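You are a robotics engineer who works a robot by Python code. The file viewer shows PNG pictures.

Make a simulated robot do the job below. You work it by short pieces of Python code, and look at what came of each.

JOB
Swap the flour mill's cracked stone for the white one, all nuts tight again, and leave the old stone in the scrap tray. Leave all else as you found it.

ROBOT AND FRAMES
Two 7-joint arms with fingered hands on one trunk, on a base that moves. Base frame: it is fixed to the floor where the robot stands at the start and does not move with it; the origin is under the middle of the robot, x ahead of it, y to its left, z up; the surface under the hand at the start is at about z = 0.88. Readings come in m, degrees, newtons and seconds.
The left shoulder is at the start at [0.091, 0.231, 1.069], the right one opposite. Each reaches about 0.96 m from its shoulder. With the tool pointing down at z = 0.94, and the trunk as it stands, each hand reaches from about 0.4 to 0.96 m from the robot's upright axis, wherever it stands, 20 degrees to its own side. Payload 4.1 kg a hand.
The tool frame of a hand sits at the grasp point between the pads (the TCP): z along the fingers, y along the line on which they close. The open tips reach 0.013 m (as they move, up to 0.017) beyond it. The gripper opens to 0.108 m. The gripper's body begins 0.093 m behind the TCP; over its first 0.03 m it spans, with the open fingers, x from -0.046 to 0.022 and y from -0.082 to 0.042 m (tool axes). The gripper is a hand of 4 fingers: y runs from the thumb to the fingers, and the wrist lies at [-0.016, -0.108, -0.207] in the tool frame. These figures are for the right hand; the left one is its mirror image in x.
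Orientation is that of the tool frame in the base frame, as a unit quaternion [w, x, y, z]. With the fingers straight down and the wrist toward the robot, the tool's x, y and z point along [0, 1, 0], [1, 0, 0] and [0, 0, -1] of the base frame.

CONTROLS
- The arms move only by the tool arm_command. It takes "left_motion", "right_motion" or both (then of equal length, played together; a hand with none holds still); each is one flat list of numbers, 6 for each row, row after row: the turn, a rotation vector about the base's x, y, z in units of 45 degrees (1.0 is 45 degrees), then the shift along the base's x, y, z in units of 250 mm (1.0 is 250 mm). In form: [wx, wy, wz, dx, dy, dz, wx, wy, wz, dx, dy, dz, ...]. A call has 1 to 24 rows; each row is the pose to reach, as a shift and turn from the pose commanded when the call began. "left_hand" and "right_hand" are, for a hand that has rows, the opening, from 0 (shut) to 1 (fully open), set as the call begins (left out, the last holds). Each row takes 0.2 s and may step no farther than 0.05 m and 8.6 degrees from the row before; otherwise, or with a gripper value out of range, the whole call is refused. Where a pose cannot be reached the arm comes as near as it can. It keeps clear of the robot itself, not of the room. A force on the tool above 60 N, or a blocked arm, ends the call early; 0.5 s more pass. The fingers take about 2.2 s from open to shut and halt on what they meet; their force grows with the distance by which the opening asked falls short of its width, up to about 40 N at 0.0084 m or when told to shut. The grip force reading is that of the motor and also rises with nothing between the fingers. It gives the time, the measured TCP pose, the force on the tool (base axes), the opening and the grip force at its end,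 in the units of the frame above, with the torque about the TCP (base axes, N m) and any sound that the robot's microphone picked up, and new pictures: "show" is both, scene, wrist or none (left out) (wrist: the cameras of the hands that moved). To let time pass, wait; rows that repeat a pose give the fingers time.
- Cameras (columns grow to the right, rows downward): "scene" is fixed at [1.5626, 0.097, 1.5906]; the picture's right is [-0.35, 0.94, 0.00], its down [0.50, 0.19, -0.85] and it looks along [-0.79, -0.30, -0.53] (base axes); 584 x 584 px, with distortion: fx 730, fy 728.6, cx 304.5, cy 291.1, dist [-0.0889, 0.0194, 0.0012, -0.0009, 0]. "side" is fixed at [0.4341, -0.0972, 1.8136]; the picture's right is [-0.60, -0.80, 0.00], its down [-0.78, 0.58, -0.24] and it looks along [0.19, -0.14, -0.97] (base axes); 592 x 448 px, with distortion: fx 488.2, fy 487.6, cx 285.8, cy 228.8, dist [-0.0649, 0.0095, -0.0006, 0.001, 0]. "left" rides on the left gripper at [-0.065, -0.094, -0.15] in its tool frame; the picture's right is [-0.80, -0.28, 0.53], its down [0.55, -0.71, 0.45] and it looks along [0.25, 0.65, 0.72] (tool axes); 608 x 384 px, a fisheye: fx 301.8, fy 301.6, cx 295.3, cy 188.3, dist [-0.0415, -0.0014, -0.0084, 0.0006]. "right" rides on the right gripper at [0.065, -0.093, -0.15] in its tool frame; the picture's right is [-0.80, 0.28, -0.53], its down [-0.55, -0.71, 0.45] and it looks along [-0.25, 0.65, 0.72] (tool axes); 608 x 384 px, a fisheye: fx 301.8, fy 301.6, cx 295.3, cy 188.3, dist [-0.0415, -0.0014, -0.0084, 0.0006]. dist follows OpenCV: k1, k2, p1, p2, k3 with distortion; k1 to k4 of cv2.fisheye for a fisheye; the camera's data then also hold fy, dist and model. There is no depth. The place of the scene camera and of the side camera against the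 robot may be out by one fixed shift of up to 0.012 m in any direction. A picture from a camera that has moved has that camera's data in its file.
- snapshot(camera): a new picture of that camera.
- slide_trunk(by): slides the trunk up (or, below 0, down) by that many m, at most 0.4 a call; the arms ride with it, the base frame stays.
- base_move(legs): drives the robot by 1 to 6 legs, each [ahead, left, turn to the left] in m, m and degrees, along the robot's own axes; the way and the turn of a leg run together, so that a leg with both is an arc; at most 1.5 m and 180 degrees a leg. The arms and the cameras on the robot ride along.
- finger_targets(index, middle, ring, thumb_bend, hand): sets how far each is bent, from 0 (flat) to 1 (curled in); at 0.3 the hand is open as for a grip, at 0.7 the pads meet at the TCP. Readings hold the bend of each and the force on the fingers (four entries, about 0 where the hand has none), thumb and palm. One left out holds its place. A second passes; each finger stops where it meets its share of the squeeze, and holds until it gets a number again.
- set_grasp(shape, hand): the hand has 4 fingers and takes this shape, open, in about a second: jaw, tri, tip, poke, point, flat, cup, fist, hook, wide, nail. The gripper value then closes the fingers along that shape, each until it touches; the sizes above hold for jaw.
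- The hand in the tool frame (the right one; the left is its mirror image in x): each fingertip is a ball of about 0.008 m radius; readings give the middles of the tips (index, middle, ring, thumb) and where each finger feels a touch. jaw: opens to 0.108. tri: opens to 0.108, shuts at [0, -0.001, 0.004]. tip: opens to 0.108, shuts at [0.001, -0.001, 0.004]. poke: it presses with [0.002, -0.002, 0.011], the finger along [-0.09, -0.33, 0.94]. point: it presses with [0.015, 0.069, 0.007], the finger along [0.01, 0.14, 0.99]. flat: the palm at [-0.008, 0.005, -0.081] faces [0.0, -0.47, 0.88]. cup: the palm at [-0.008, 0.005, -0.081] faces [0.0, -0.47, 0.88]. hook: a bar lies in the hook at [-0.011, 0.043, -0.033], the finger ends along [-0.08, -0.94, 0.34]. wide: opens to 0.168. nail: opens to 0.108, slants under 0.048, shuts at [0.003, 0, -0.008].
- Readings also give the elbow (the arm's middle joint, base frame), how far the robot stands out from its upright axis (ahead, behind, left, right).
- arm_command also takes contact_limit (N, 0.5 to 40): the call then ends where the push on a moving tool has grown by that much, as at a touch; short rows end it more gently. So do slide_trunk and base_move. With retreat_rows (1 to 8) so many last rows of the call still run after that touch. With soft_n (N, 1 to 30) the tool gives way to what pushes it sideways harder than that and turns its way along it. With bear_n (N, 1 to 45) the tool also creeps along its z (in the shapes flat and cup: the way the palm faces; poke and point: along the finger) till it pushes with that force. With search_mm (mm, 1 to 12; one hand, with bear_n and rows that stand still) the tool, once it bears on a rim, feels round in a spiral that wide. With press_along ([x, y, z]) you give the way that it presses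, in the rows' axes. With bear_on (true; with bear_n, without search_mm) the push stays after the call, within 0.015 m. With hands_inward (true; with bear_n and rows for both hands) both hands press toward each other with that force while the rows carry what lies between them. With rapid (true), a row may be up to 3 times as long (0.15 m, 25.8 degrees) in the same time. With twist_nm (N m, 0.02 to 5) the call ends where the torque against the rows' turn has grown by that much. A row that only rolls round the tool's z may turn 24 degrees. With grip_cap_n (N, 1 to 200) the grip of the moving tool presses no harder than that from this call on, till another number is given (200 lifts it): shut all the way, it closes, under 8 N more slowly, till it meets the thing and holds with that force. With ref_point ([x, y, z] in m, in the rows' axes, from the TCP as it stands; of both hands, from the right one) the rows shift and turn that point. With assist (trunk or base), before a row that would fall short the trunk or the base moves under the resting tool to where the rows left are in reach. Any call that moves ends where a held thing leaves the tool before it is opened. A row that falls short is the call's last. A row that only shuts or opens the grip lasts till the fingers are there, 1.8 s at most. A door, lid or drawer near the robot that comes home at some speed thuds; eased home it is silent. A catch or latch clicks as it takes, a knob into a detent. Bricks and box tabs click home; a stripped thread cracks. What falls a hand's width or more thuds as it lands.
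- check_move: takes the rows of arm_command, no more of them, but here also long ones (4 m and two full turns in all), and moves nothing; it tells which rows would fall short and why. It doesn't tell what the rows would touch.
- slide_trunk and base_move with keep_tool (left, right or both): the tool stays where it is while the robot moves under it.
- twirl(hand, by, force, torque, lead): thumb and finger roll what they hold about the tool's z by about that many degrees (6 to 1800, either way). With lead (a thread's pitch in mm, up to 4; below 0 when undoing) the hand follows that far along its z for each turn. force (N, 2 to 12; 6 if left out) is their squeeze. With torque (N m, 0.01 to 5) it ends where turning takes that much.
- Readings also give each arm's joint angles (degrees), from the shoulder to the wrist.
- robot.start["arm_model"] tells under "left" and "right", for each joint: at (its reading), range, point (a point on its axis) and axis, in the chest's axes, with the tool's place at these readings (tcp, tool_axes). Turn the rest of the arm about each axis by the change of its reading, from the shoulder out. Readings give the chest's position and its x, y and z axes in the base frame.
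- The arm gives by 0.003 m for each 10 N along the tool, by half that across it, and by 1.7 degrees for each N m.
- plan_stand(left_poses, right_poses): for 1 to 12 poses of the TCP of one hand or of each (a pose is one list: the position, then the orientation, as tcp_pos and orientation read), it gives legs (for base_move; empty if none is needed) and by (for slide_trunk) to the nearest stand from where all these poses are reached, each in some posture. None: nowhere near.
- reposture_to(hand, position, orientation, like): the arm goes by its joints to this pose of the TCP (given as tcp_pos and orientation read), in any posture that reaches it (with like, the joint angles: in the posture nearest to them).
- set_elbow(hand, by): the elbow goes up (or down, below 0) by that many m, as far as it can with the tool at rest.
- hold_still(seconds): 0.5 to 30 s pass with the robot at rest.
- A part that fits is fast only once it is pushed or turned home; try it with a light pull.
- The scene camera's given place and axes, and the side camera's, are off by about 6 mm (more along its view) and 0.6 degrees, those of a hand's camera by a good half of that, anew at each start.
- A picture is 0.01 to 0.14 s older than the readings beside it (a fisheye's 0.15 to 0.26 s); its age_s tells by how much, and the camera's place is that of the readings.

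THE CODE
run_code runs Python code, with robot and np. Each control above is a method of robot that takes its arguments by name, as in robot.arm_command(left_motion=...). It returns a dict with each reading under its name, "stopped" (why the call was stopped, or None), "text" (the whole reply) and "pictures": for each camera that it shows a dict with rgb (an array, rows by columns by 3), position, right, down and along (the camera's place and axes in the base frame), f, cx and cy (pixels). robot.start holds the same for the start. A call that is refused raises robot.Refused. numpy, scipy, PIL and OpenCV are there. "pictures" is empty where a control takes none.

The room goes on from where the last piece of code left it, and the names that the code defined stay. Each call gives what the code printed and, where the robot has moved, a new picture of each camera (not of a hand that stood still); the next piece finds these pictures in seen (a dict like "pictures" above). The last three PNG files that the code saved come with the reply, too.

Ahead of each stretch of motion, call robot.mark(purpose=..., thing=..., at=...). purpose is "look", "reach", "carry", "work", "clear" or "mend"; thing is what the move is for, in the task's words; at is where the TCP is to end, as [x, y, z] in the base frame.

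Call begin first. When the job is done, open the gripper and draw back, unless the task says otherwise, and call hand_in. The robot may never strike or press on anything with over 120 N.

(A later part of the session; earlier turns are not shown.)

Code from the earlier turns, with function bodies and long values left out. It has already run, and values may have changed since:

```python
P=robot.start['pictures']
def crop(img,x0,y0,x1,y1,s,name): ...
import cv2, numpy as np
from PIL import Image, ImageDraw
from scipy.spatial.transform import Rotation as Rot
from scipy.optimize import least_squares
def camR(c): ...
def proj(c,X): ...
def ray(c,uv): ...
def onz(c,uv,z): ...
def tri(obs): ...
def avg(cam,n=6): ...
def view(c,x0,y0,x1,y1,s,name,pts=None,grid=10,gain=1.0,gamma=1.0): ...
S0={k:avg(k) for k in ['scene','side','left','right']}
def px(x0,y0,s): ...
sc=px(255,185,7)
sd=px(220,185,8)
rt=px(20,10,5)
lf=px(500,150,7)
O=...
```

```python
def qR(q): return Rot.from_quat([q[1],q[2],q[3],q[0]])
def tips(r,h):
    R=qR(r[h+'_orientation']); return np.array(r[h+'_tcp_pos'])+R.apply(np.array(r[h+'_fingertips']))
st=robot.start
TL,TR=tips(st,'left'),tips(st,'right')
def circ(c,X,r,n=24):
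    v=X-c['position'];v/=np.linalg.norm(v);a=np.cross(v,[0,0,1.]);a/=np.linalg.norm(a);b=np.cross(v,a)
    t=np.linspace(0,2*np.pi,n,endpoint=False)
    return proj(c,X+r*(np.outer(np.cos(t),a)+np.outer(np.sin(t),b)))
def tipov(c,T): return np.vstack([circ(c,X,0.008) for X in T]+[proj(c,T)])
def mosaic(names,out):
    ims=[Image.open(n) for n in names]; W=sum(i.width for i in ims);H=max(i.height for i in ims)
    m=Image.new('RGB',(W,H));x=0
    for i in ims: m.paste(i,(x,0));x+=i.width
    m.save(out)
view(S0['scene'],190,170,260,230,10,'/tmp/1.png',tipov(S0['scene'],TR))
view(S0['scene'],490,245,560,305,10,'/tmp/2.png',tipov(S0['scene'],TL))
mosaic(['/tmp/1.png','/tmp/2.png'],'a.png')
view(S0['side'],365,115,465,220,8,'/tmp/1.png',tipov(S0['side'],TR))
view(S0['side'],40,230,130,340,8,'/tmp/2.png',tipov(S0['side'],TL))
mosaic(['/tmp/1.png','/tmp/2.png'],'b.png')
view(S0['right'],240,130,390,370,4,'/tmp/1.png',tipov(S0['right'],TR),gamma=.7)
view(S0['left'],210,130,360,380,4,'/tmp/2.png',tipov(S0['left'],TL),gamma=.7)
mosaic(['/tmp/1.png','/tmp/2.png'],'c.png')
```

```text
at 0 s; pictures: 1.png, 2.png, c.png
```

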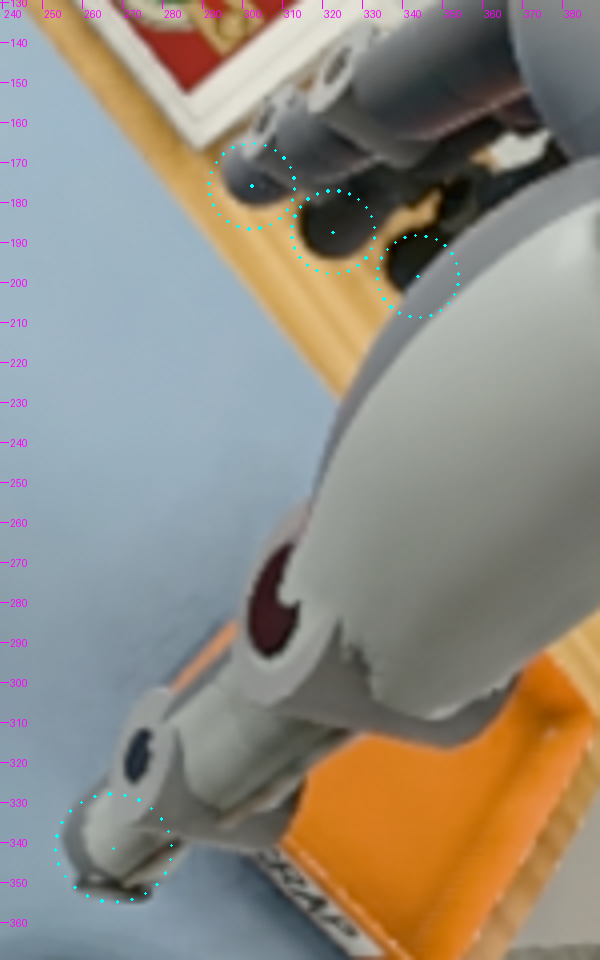

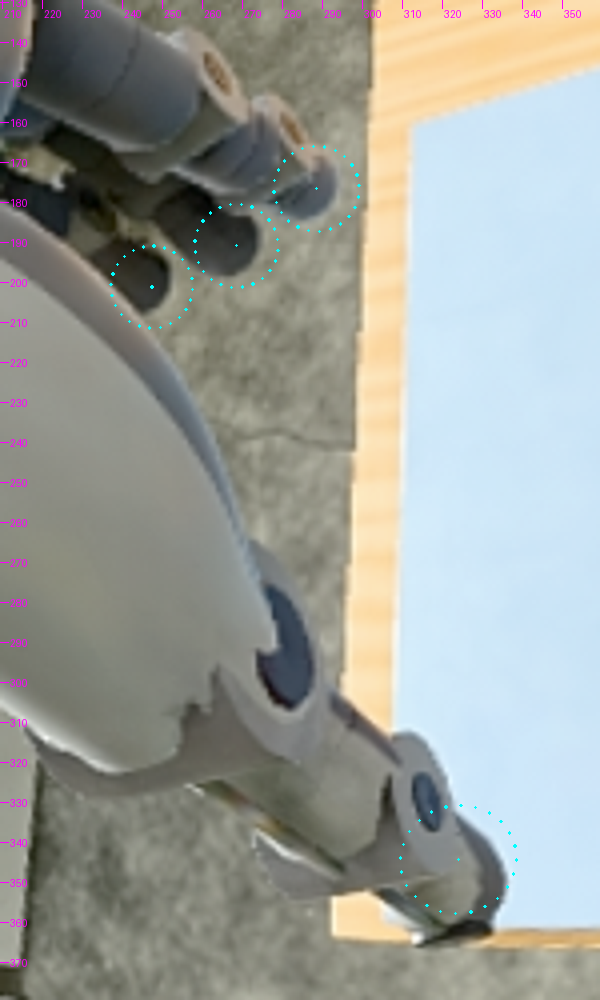

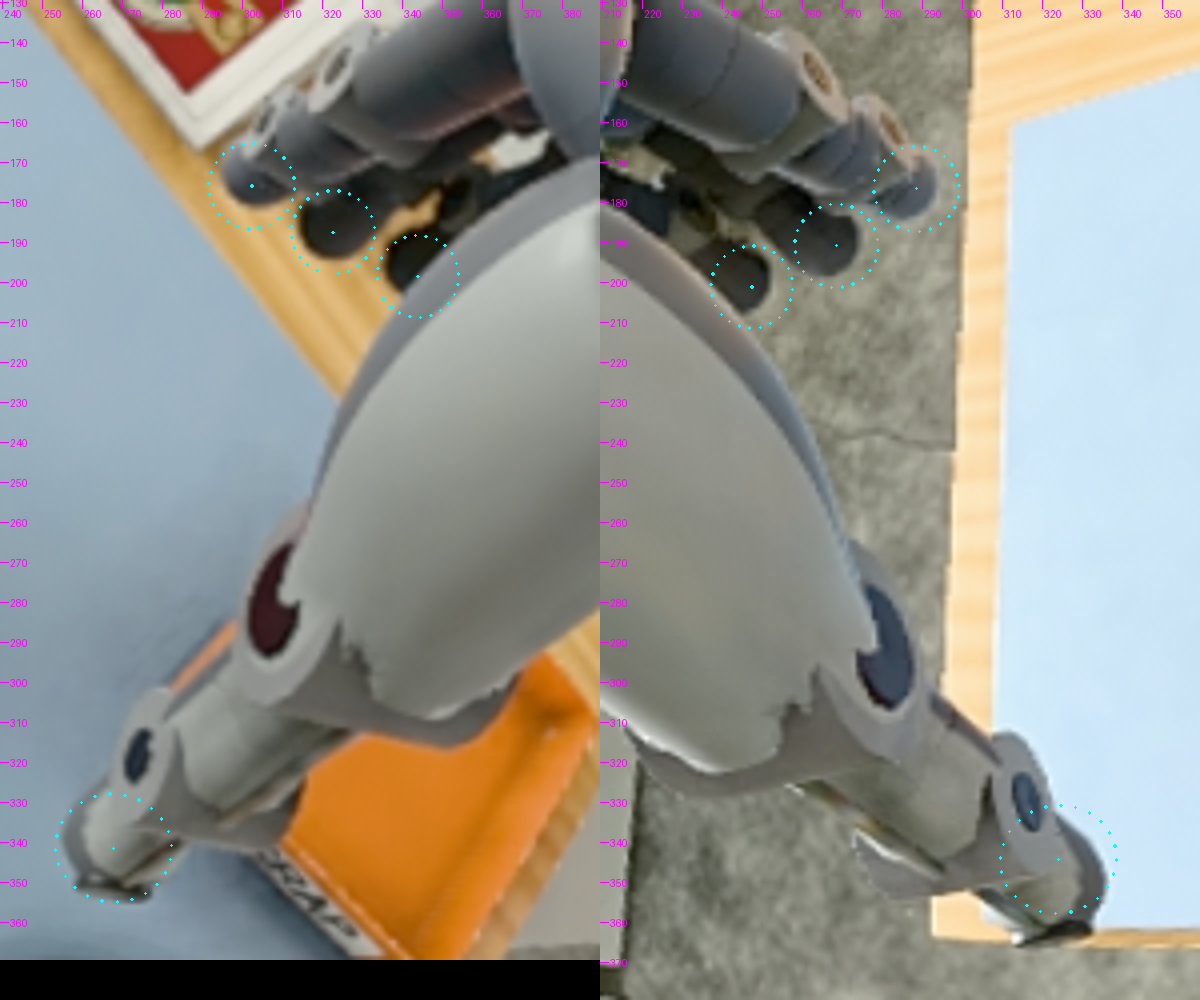

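View /workdir/runs/start0/a.png

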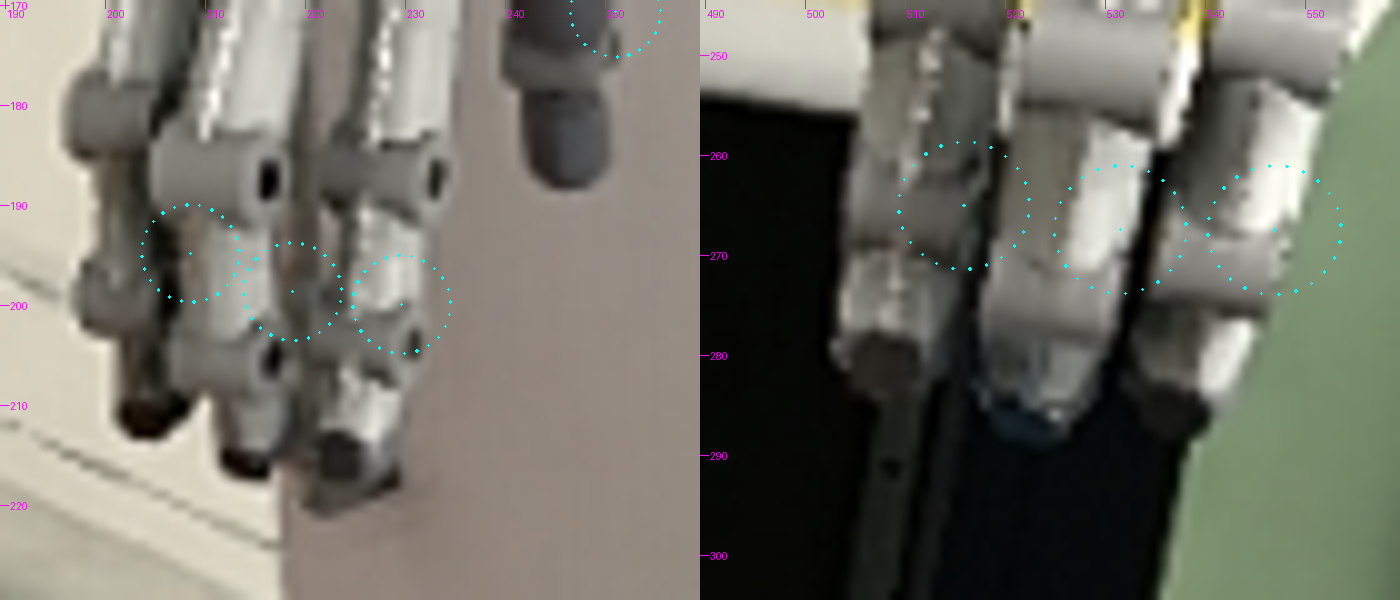

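View /workdir/runs/start0/b.png

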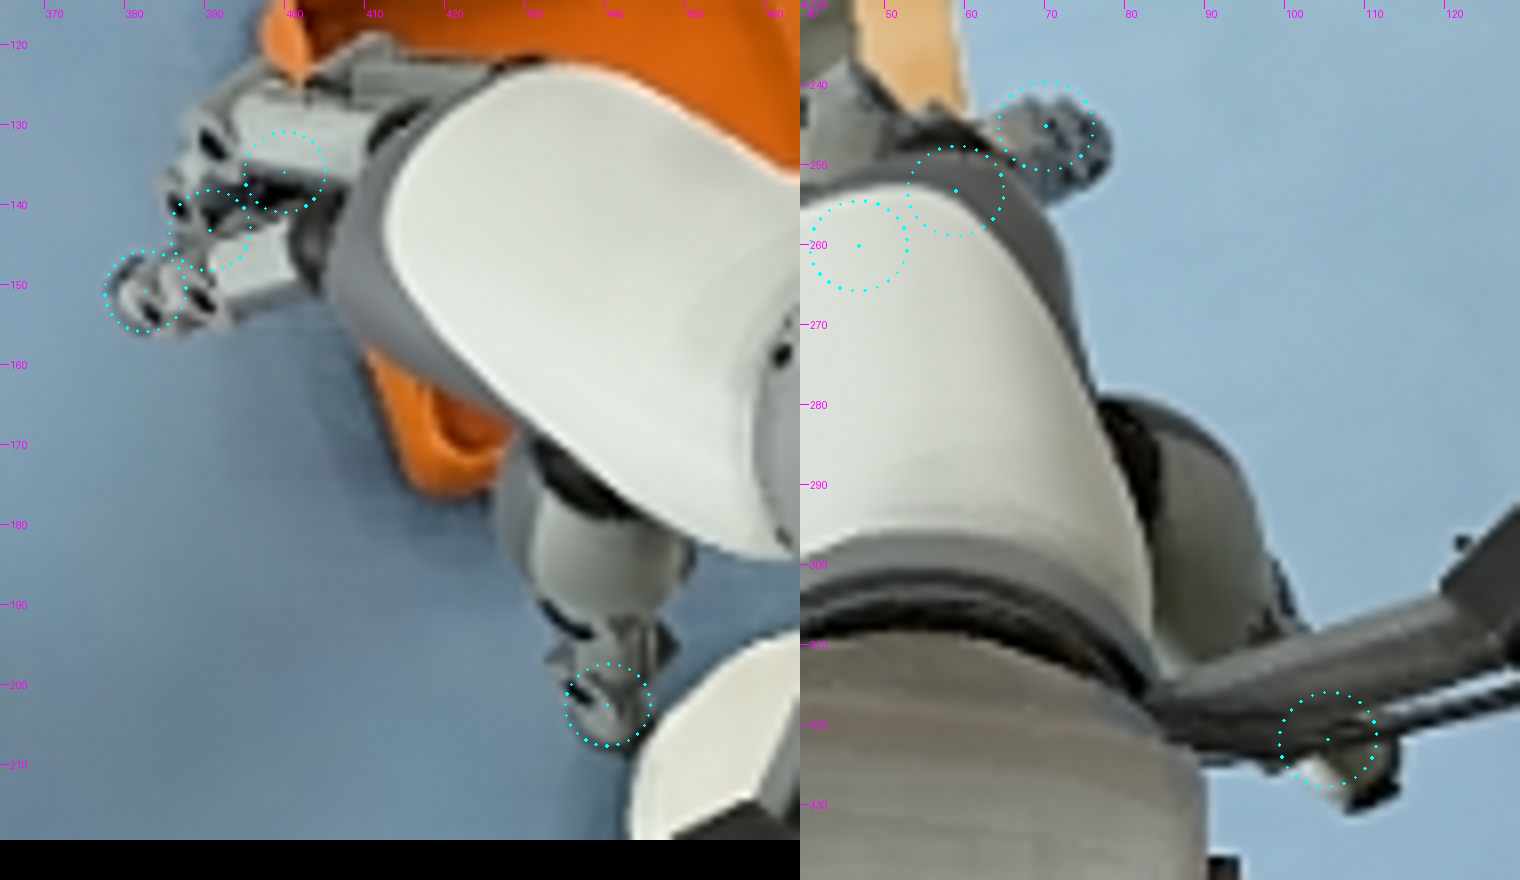

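```python
import os
def tiles(specs,out,R=12,s=12,cols=5,gamma=1.0):
    n=len(specs);rows=(n+cols-1)//cols;W=2*R*s
    m=Image.new('RGB',(cols*W,rows*W))
    for i,sp in enumerate(specs):
        c,u,v=sp[:3]; img=c['rgb']; pad=np.pad(img,((R,R),(R,R),(0,0)))
        x0=int(round(u))-R;y0=int(round(v))-R
        a=pad[y0+R:y0+3*R,x0+R:x0+3*R]; a=((a/255.)**gamma*255).astype(np.uint8)
        im=Image.fromarray(a).resize((W,W),Image.BICUBIC);d=ImageDraw.Draw(im)
        X=(u-x0+.5)*s;Y=(v-y0+.5)*s
        for a_,b_ in [(4,14),(-14,-4)]:
            d.line([X+a_,Y,X+b_,Y],fill=(255,0,255));d.line([X,Y+a_,X,Y+b_],fill=(255,0,255))
        d.text((2,2),f"{i}: {u:.1f},{v:.1f} "+(sp[3] if len(sp)>3 else ''),fill=(255,0,255))
        m.paste(im,((i%cols)*W,(i//cols)*W))
    m.save(out)
sp=[(S0['side'],52.9,188.5,'matFL'),(S0['left'],312,160.5,'matFL'),(S0['scene'],476,556,'matFL'),(S0['side'],462.8,90.8,'matFR'),(S0['scene'],214,230.5,'matNR'),
(S0['side'],127,155,'shL'),(S0['left'],392,123,'shL'),(S0['side'],323,109,'shR'),(S0['right'],289,166,'shR'),(S0['left'],580,76,'shR'),
(S0['right'],168,19,'shL'),(S0['left'],307.5,361,'matNL'),(S0['left'],304,95,'tabFL'),(S0['side'],31,104,'tabFL'),(S0['side'],442,11,'tabFR'),
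(S0['side'],263,88,'redTL'),(S0['right'],271,85,'red'),(S0['left'],527,42,'redTL'),(S0['side'],267,118,'redBL'),(S0['left'],537,77,'redBL')]
tiles(sp,'a.png')
```

```text
at 0 s; pictures: a.png
```

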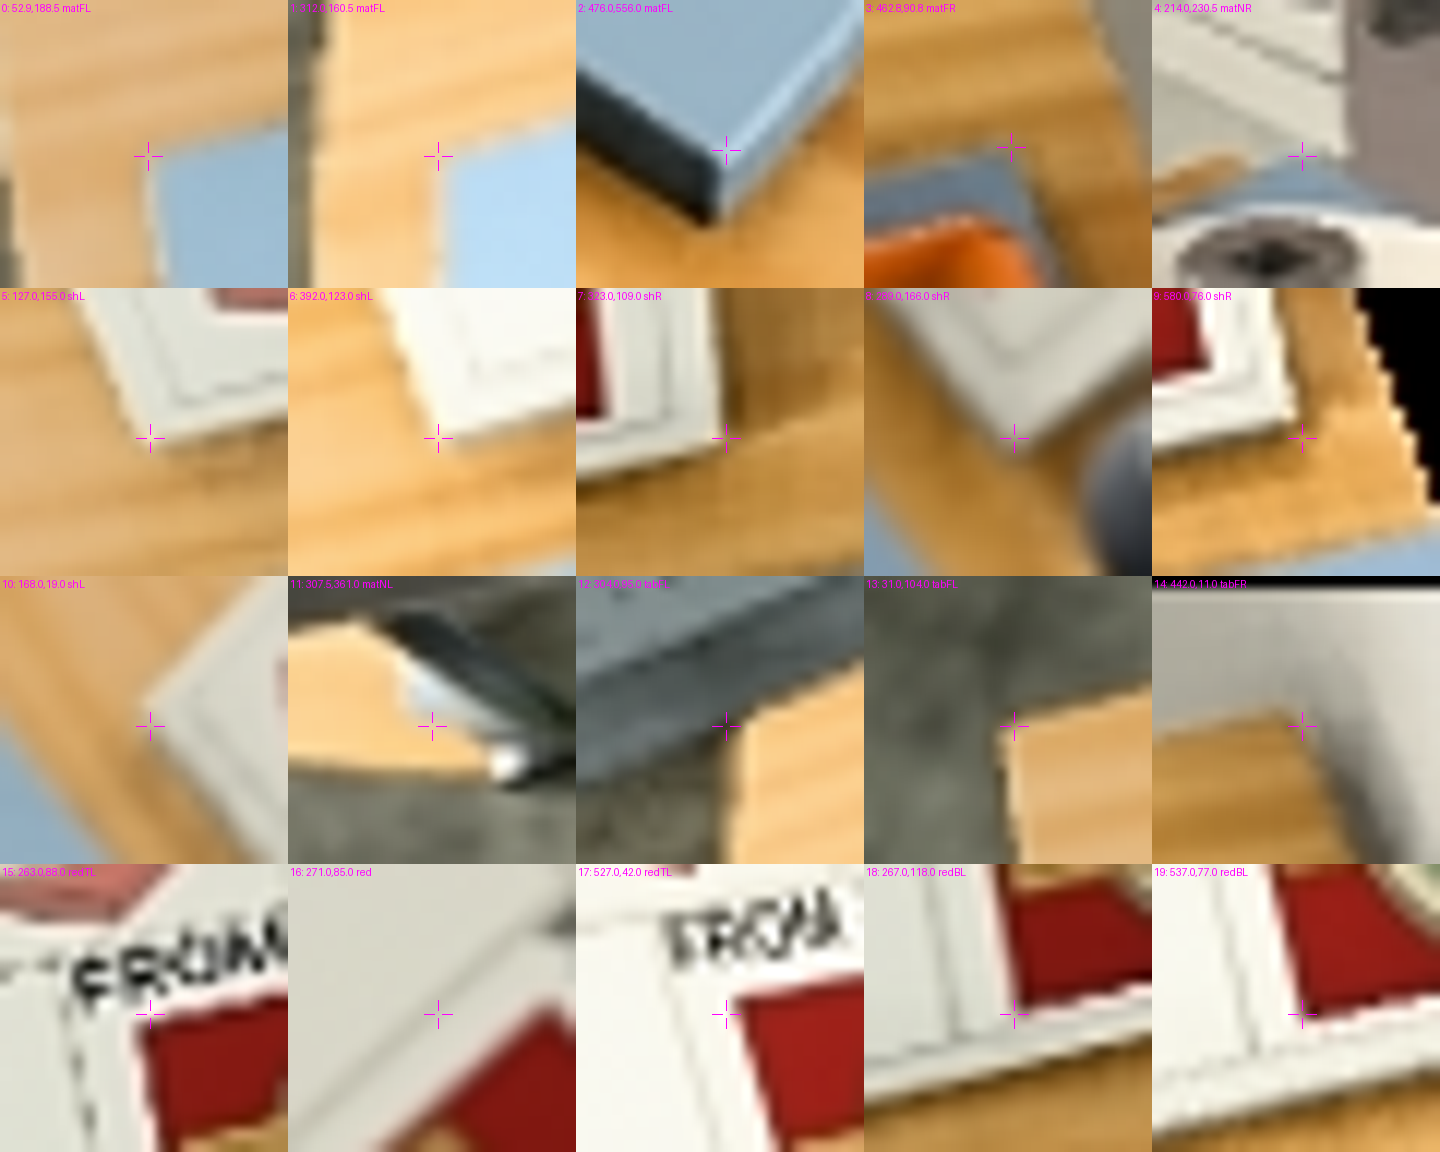

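```python
O.update({'matFL':{'side':(52.9,188.8),'left':(312.2,160.3),'scene':(475.7,557.2)},
'matFR':{'side':(462.6,90.6)},'matNR':{'scene':(213.6,230.4)},
'shL':{'side':(126.6,156.0),'left':(392.2,123.7),'right':(167,17.5)},
'shR':{'side':(322.7,109.3),'left':(579.7,74.5),'right':(289.3,167.4)},
'tabFL':{'left':(304.9,94.7),'side':(29.7,104.2)},
'redTL':{'side':(261.8,89.1),'right':(280.6,83.8),'left':(527.8,40.7)},
'redBL':{'side':(267.1,117.8),'left':(537.4,77.7)},
'bFAb':{'scene':sc(672,1308)},'bFBb':{'scene':sc(58,968)},'bNAb':{'scene':sc(1041,1052)},'rFAb':{'scene':sc(805,866)}})
CAL={k:np.zeros(6) for k in ['scene','side','left','right']}
def cor(c,name,d=None):
    d=CAL[name] if d is None else d
    R=camR(c); R2=Rot.from_rotvec(d[:3]).as_matrix()@R
    o=dict(c); o['right'],o['down'],o['along']=R2; o['position']=np.array(c['position'])+R.T@d[3:]; return o
# fingertip observations (camera, world point, uv, sigma)
FT=[('scene',TR[3],(246.0,184.0),1),('scene',TR[0],(224.7,214.3),1.2),('scene',TR[1],(214.3,212.5),1.2),('scene',TR[2],(204.3,208.5),1.2),
('scene',TL[0],(508.7,278.0),1.5),('scene',TL[1],(523.7,281.5),1.5),('scene',TL[2],(538.3,281.3),1.5),
('side',TR[0],(382.8,150.8),1),('side',TR[3],(440.6,203.3),1),('side',TL[0],(73.0,247.7),1.2),('side',TL[3],(108.3,324.3),1.2),
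('right',TR[0],(302.7,172.8),1.5),('right',TR[1],(322.5,185.7),1.5),('right',TR[2],(343.5,195.5),1.5),('right',TR[3],(267,341),2),
('left',TL[0],(285.5,176.5),1.5),('left',TL[1],(265.5,190.2),1.5),('left',TL[2],(243.8,199.6),1.5),('left',TL[3],(322.3,349),2)]
mill_names=['cx','cy','yaw','z0','bl','bw','bt','sd','zn','zk','zr','rl','rw','rt']
free=['handle','shL','shR','tabFL','redTL','redBL']
def model_pts(m,mat):
    cx,cy,yaw,z0,bl,bw,bt,sd_,zn,zk,zr,rl,rw,rt_=m
    v=np.array([np.cos(yaw),np.sin(yaw),0]);u=np.array([-np.sin(yaw),np.cos(yaw),0]);C=np.array([cx,cy,0]);Z=np.array([0,0,1.])
    D={'nutA':C+u*sd_+Z*zn,'nutB':C-u*sd_+Z*zn,'knob':C+Z*zk}
    for a,sa in (('A',1),('B',-1)):
        for f,sf in (('F',1),('N',-1)):
            D['b'+f+a]=C+sa*u*bl/2+sf*v*bw/2+Z*(z0+bt);D['b'+f+a+'b']=C+sa*u*bl/2+sf*v*bw/2+Z*z0
            D['r'+f+a]=C+sa*u*rl/2+sf*v*rw/2+Z*zr;D['r'+f+a+'b']=C+sa*u*rl/2+sf*v*rw/2+Z*(zr-rt_)
    D['matFL']=np.array([mat[0],mat[1],z0]);D['matFR']=np.array([mat[2],mat[3],z0]);D['matNR']=np.array([mat[4],mat[5],z0])
    return D
cams=['scene','side','left','right']
def unpack(x):
    d={k:x[6*i:6*i+6] for i,k in enumerate(cams)};m=x[24:38];mat=x[38:44];D=model_pts(m,mat)
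    for i,k in enumerate(free):D[k]=x[44+3*i:47+3*i]
    return d,m,D
def res(x,verbose=False):
    d,m,D=unpack(x);C={k:cor(S0[k],k,d[k]) for k in cams};r=[]
    for k,o in O.items():
        for c,uv in o.items():
            e=proj(C[c],D[k])[0]-uv;r+=list(e/0.5)
            if verbose and np.abs(e).max()>.8:print(k,c,e)
    for c,X,uv,s in FT:
        e=proj(C[c],X)[0]-uv;r+=list(e/s)
        if verbose:print('tip',c,e)
    for k in cams:
        sr,stt=(np.radians(.6),.009) if k in('scene','side') else (np.radians(.35),.003)
        r+=list(d[k][:3]/sr)+list(d[k][3:]/stt)
    return np.array(r)
x0=np.r_[np.zeros(24),[.58,-.218,-.38,.88,.2,.14,.015,.075,1.0,1.08,.98,.19,.046,.01],onz(S0['side'],O['matFL']['side'],.88)[:2],onz(S0['side'],O['matFR']['side'],.88)[:2],onz(S0['scene'],O['matNR']['scene'],.88)[:2],np.concatenate([tri([(S0[c],uv) for c,uv in O[k].items()])[0] for k in free])]
sol=least_squares(res,x0,loss='soft_l1',x_scale=0.01)
res(sol.x,True);d,m,D=unpack(sol.x)
cov=np.linalg.inv(sol.jac.T@sol.jac);sg=np.sqrt(np.diag(cov))
for k in cams:CAL[k]=d[k].copy();print(k,np.degrees(d[k][:3]),d[k][3:]*1000)
for n,a,b in zip(mill_names,m,sg[24:38]):print(n,round(a,4),round(b,4))
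print(np.degrees(m[2]));print({k:D[k] for k in ['nutA','nutB','knob','handle','matFL','matFR','matNR','shL','shR']})
```

```text
knob scene [1.4101 0.6692]
knob side [-2.4608  0.4995]
knob right [-1.8221 -0.5761]
bNB right [-0.981  -0.8974]
rNA right [-0.3108  0.8988]
rFB scene [-0.8013 -0.554 ]
rNB right [ 0.1611 -2.015 ]
tip scene [0.626  0.1553]
tip scene [ 0.4518 -0.6166]
tip scene [ 0.0293 -0.1053]
tip scene [-0.0991  0.0962]
tip scene [-0.6481  1.597 ]
tip scene [-0.1632  0.4812]
tip scene [0.4667 0.7544]
tip side [0.2652 1.5787]
tip side [0.3173 0.2145]
tip side [0.1824 0.219 ]
tip side [ 0.0904 -0.4777]
tip right [-0.1189  0.559 ]
tip right [ 0.3783 -0.769 ]
tip right [0.5755 0.4639]
tip right [ 1.4679 -2.2631]
tip left [ 0.505  -0.8376]
tip left [-0.0719  0.1132]
tip left [-0.05    1.2885]
tip left [-0.9856  0.3879]
scene [-0.6139 -0.0973 -0.0673] [ 6.1368 -8.6479 -7.5554]
side [-0.0945  0.3489 -0.3015] [ 2.8046 -1.2687 -4.2929]
left [-0.2056  0.0757  0.1202] [2.103  1.2789 6.5014]
right [ 0.2387 -0.1735 -0.0165] [-0.7816  1.0742 -0.1195]
cx 0.5795 0.0007
cy -0.2161 0.0005
yaw -0.3977 0.0026
z0 0.8959 0.0014
bl 0.1983 0.0007
bw 0.1391 0.0007
bt 0.0204 0.0009
sd 0.0776 0.0004
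zn 1.0237 0.0009
zk 1.0993 0.0011
zr 1.0028 0.001
rl 0.1891 0.0008
rw 0.0483 0.0006
rt 0.0113 0.0011
-22.787775724232965
{'nutA': array([ 0.6096, -0.1446,  1.0237]), 'nutB': array([ 0.5495, -0.2876,  1.0237]), 'knob': array([ 0.5795, -0.2161,  1.0993]), 'handle': array([ 0.5472, -0.2933,  1.1186]), 'matFL': array([0.9696, 0.0951, 0.8959]), 'matFR': array([ 0.6295, -0.7091,  0.8959]), 'matNR': array([ 0.3127, -0.577 ,  0.8959]), 'shL': array([ 0.9396, -0.0637,  0.8873]), 'shR': array([ 0.7764, -0.4494,  0.8871])}
at 0 s; pictures: none, as the robot has not moved
```

```python
free=['handle','shL','shR','tabFL','redTL','redBL','knob']
O['rNB']['right']=rt(497,972)
x0=np.r_[sol.x,D['knob']]
sol=least_squares(lambda x:np.r_[res(x),(x[33]-1.1)*100],x0,loss='soft_l1',x_scale=0.01)
res(sol.x,True);d,m,D=unpack(sol.x)
for k in cams:CAL[k]=d[k].copy();print(k,np.degrees(d[k][:3]),d[k][3:]*1000)
print(dict(zip(mill_names,np.round(m,4))),np.degrees(m[2]));print({k:D[k] for k in ['nutA','nutB','knob','handle']})
C0={k:cor(S0[k],k) for k in cams}
def ring(X,r,n=48):
    t=np.linspace(0,2*np.pi,n,endpoint=False); return np.array(X)+r*np.c_[np.cos(t),np.sin(t),0*t]
def fitring(obs,X0,r0):
    # obs: list of (cam,[uv...]) points on the circle's image
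    def f(p):
        out=[]
        for c,us in obs:
            q=proj(c,ring(p[:3],p[3],720))
            for u in us:
                dd=np.linalg.norm(q-u,axis=1);i=dd.argmin();t=q[(i+1)%720]-q[i-1];t/=np.linalg.norm(t)
                e=u-q[i];out.append(e[0]*t[1]-e[1]*t[0])
        return np.array(out)
    s=least_squares(f,np.r_[X0,r0],diff_step=1e-4,x_scale=.001);return s.x,np.round(s.fun,1)
hop=fitring([(C0['scene'],[sc(378,465),sc(742,465),sc(560,543),sc(650,386),sc(440,395),sc(440,518),sc(690,520)]),(C0['side'],[sd(372,365),sd(580,155),sd(785,365),sd(580,571),sd(432,218),sd(430,510),sd(728,512)]),(C0['right'],[rt(197,380),rt(625,310),rt(380,506),rt(250,250),rt(250,462),rt(560,222)])],[.58,-.216,1.05],.04);print('hopper',hop)
pan=fitring([(C0['scene'],[sc(278,880),sc(560,1030),sc(330,967),sc(720,1003)]),(C0['side'],[sd(580,752),sd(855,490),sd(325,590),sd(400,690),sd(770,680),sd(322,350)]),(C0['right'],[rt(140,740),rt(380,952),rt(210,880),rt(195,580)])],[.58,-.216,.93],.06);print('pan',pan)
kn=fitring([(C0['side'],[sd(520,292),sd(598,212),sd(677,292),sd(598,372)]),(C0['right'],[rt(365,112),rt(540,105),rt(455,57),rt(450,160)]),(C0['scene'],[sc(490,260),sc(617,260),sc(553,230),sc(553,291)])],D['knob'],.015);print('knob',kn)
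nA=fitring([(C0['side'],[sd(142,477),sd(288,477),sd(214,404),sd(214,549)]),(C0['left'],[lf(468,370),lf(630,375),lf(545,263),lf(550,474)]),(C0['scene'],[sc(753,678),sc(880,680),sc(815,643),sc(815,712)])],D['nutA'],.015);print('nutA',nA)
nB=fitring([(C0['right'],[rt(490,745),rt(657,745),rt(560,672),rt(575,826)]),(C0['side'],[sd(935,372),sd(1003,300),sd(866,315)]),(C0['scene'],[sc(257,450),sc(374,450),sc(314,421),sc(314,478)])],D['nutB'],.015);print('nutB',nB)
pts=np.vstack([ring(hop[0][:3],hop[0][3]),ring(pan[0][:3],pan[0][3]),ring(kn[0][:3],kn[0][3],24),ring(nA[0][:3],nA[0][3],24),ring(nB[0][:3],nB[0][3],24)]+[D[k][None] for k in D if k[0] in 'br'])
view(S0['scene'],255,185,415,380,7,'a.png',proj(C0['scene'],pts))
view(S0['right'],20,10,200,270,5,'b.png',proj(C0['right'],pts))
```

```text
bNB right [-1.1204 -0.7904]
rNA left [ 0.1169 -0.8406]
rNB right [-0.0035 -4.2294]
tip scene [0.7462 0.2426]
tip scene [ 0.6735 -0.554 ]
tip scene [ 0.2597 -0.0623]
tip scene [0.1423 0.1236]
tip scene [-0.7266  2.186 ]
tip scene [-0.2879  1.0923]
tip scene [0.3026 1.395 ]
tip side [0.2618 1.6491]
tip side [0.3039 0.3525]
tip side [0.2702 0.4875]
tip side [ 0.1579 -0.2598]
tip right [0.236  0.3802]
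tip right [ 0.8146 -0.9181]
tip right [1.0909 0.3383]
tip right [ 1.6509 -1.8103]
tip left [ 0.5086 -0.8252]
tip left [-0.033   0.1272]
tip left [0.0214 1.308 ]
tip left [-1.0549  0.268 ]
scene [-0.5804 -0.2145  0.022 ] [ 3.6896 -9.467  -9.5205]
side [ 0.0583  0.444  -0.3028] [ 4.1914 -3.5339 -4.4927]
left [-0.1713  0.1425  0.0766] [2.354  1.1504 6.3454]
right [ 0.2141 -0.0592 -0.0589] [-0.586   1.2662  0.6205]
{'cx': np.float64(0.5795), 'cy': np.float64(-0.2158), 'yaw': np.float64(-0.3975), 'z0': np.float64(0.896), 'bl': np.float64(0.1984), 'bw': np.float64(0.1392), 'bt': np.float64(0.0204), 'sd': np.float64(0.0776), 'zn': np.float64(1.0237), 'zk': np.float64(1.1), 'zr': np.float64(1.0031), 'rl': np.float64(0.1892), 'rw': np.float64(0.0481), 'rt': np.float64(0.0112)} -22.777047938946996
{'nutA': array([ 0.6095, -0.1442,  1.0237]), 'nutB': array([ 0.5494, -0.2874,  1.0237]), 'knob': array([ 0.5785, -0.2193,  1.1005]), 'handle': array([ 0.5471, -0.2936,  1.1187])}
hopper (array([ 0.5796, -0.2157,  1.051 ,  0.0417]), array([-0.3,  0. , -0. ,  0.2,  0.6,  0.2, -0. ,  0.3, -0.4, -0.5, -1.6,  0.3, -0.9, -1.7,  0.6, -0.2,  0.2,  0.3,  1.3,  0.4]))
pan (array([ 0.5805, -0.2159,  0.9362,  0.0649]), array([ 0.1, -0. , -0.1, -0.5, -0.5, -0.3,  0.8,  0. , -1. ,  0.1, -0.6,  0.1,  1.2, -0. ]))
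knob (array([ 0.5783, -0.219 ,  1.1005,  0.0147]), array([ 0.5, -0.4, -0.7, -0.9,  0.2,  0.1, -0. ,  0.7,  0.2,  0.2,  0.4, -0.9]))
nutA (array([ 0.6098, -0.1446,  1.0236,  0.015 ]), array([-0.1, -0.1, -0.1, -0.3, -0.1, -0.1, -0.1,  0. ,  0.5,  0.5,  0.1, -0.2]))
nutB (array([ 0.5495, -0.2873,  1.0239,  0.0147]), array([ 0.3, -0.2, -0.1,  0. , -0.9,  0. ,  0. ,  0.4,  0.4,  0.1, -0. ]))
at 0 s; pictures: a.png, b.png
```

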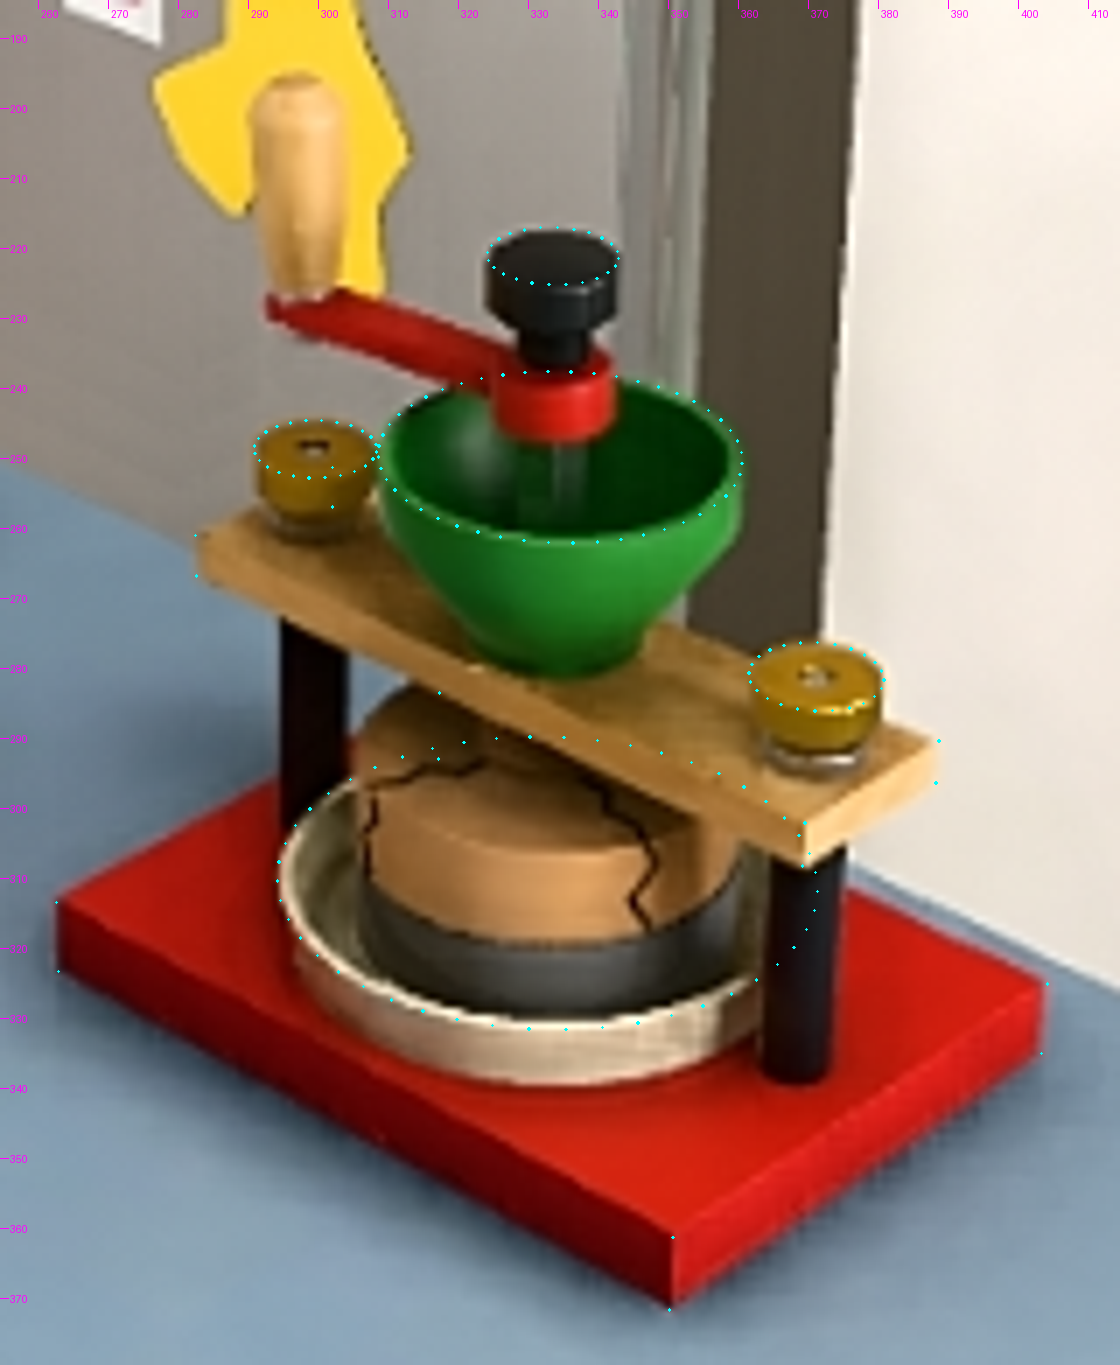

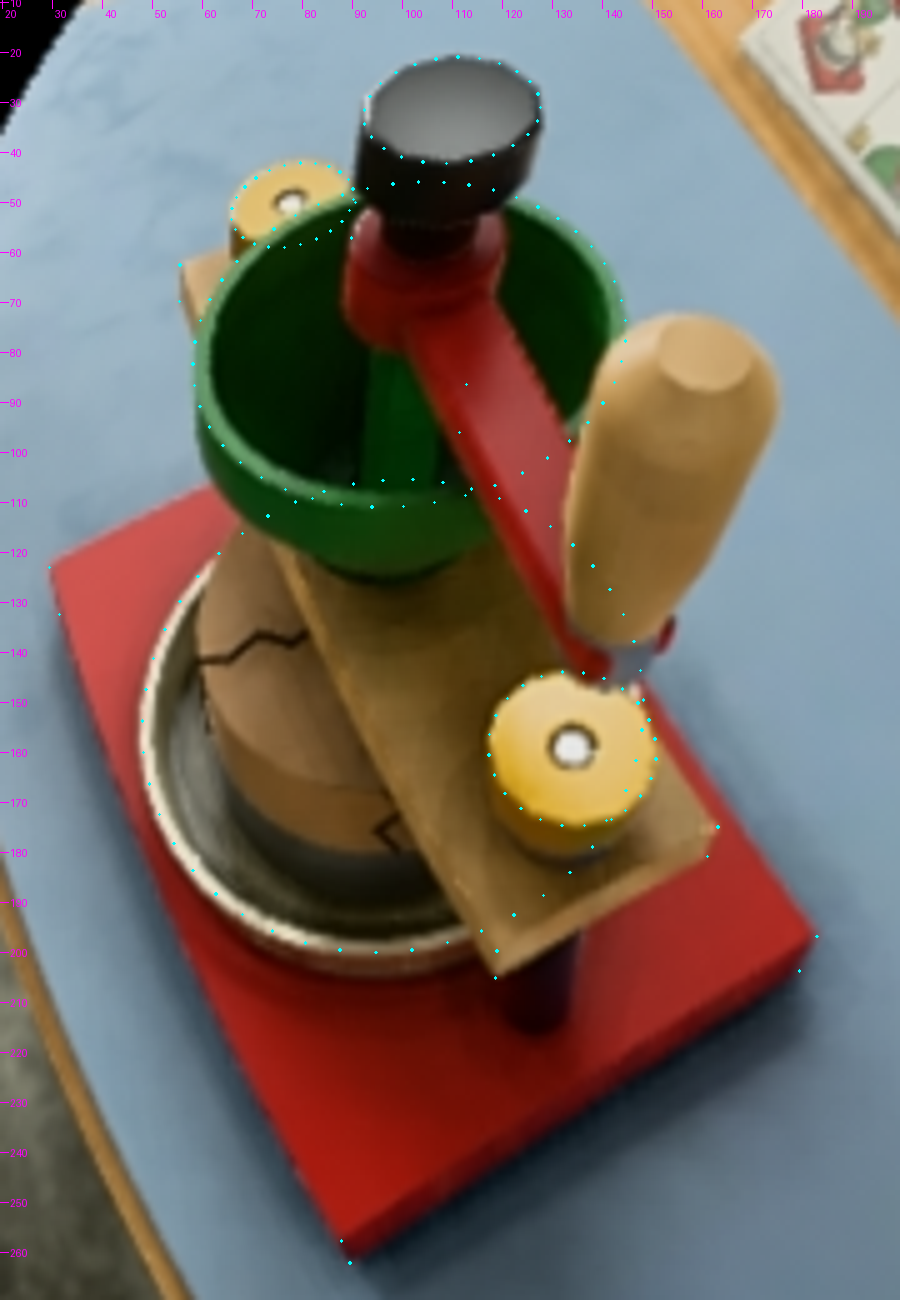

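```python
def zat(c,uv,ctr,r,near=True):
    v=ray(c,uv);p=c['position'];a=v[:2]@v[:2];b=2*v[:2]@(p[:2]-ctr[:2]);cc=(p[:2]-ctr[:2])@(p[:2]-ctr[:2])-r*r
    disc=b*b-4*a*cc
    t=(-b-(1 if near else -1)*np.sqrt(max(disc,0)))/(2*a);return p[2]+t*v[2]
def rad(c,uvl,uvr,ctr):
    a=ray(c,uvl);b=ray(c,uvr);return np.arccos(a@b)*np.linalg.norm(ctr-c['position'])/2
cs=C0['scene'];K=D['knob'];M=np.array([m[0],m[1],.96])
print('knob head bottom',zat(cs,sc(553,335),K,.0147),'neck r',rad(cs,sc(518,345),sc(590,345),K),'neck bottom',zat(cs,sc(553,370),K,.008))
print('hub r',rad(cs,sc(494,395),sc(615,395),K-[0,0,.03]),'hub top',zat(cs,sc(553,385),K,.0138),'bottom',zat(cs,sc(553,443),K,.0138))
print('nutA head bottom',zat(cs,sc(815,752),D['nutA'],.015),'washer r',rad(cs,sc(760,752),sc(870,752),D['nutA']),zat(cs,sc(815,764),D['nutA'],.012),zat(cs,sc(815,778),D['nutA'],.012))
print('stone r',rad(cs,sc(355,780),sc(745,780),M),'top',zat(cs,sc(555,848),M,.046),'bottom',zat(cs,sc(555,945),M,.046))
print('hopper neck r',rad(cs,sc(478,640),sc(643,640),M+[0,0,.05]),'bottom',zat(cs,sc(560,680),M,.019))
print('handle r',rad(cs,sc(249,115),sc(347,115),D['handle']),rad(cs,sc(268,285),sc(335,285),D['handle']),'widest z',zat(cs,sc(298,115),D['handle'],0),'bottom z',zat(cs,sc(300,285),D['handle'],0))
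print('spindle',rad(cs,sc(517,490),sc(587,490),K-[0,0,.05]))
s2=px(80,220,7)
ws=fitring([(cs,[s2(765,195),s2(1088,190),s2(925,262),s2(830,245),s2(1020,243),s2(850,120),s2(1010,120)]),(C0['side'],[px(380,80,6)(*p) for p in [(385,810),(420,725),(520,680)]])],[.38,-.53,.92],.046);print('white top',ws)
print('white bottom centre',onz(cs,s2(930,338),.896),'hub top',[onz(cs,s2(922,138),z) for z in (.93,.935,.94)])
for p in [(65,405),(380,580),(785,385),(480,225)]:print('tray',onz(cs,s2(*p),.93))
for p in [(380,670),(788,475)]:print('tray bottom',onz(cs,s2(*p),.896))
view(S0['scene'],320,210,350,265,20,'/tmp/p1.png',gamma=.6,grid=5)
view(S0['scene'],355,265,390,310,20,'/tmp/p2.png',gamma=.7,grid=5)
mosaic(['/tmp/p1.png','/tmp/p2.png'],'a.png')
view(S0['scene'],195,228,230,255,30,'b.png',grid=5)
view(S0['left'],340,0,600,130,5,'c.png',grid=0)
```

```text
knob head bottom 1.0878882299087482 neck r 0.008090752167049306 neck bottom 1.075640801483304
hub r 0.013762678775616653 hub top 1.0748372090557639 bottom 1.060045861230794
nutA head bottom 1.0127248626921586 washer r 0.012241071537542853 1.0077663704246733 1.004099679897367
stone r 0.04643566296285227 top 0.9730856471489656 bottom 0.9463417342030327
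hopper neck r 0.019233860897102387 bottom 1.0019416113759534
handle r 0.01137994531987197 0.0078023988709131215 widest z 1.1096917597142333 bottom z 1.0655279970274796
spindle 0.008032599614097996
white top (array([ 0.421 , -0.5219,  0.922 ,  0.046 ]), array([-0.9,  0.6, -0.2,  0.5,  0.2, -0.7,  0.6, -1.4,  0.4,  1.2]))
white bottom centre [ 0.4613 -0.5045  0.896 ] hub top [array([ 0.4107, -0.5303,  0.93  ]), array([ 0.4192, -0.5256,  0.935 ]), array([ 0.4278, -0.5209,  0.94  ])]
tray [ 0.6267 -0.6726  0.93  ]
tray [ 0.6715 -0.5481  0.93  ]
tray [ 0.5503 -0.4998  0.93  ]
tray [ 0.5013 -0.6219  0.93  ]
tray bottom [ 0.6633 -0.558   0.896 ]
tray bottom [ 0.5417 -0.5065  0.896 ]
at 0 s; pictures: a.png, b.png, c.png
```

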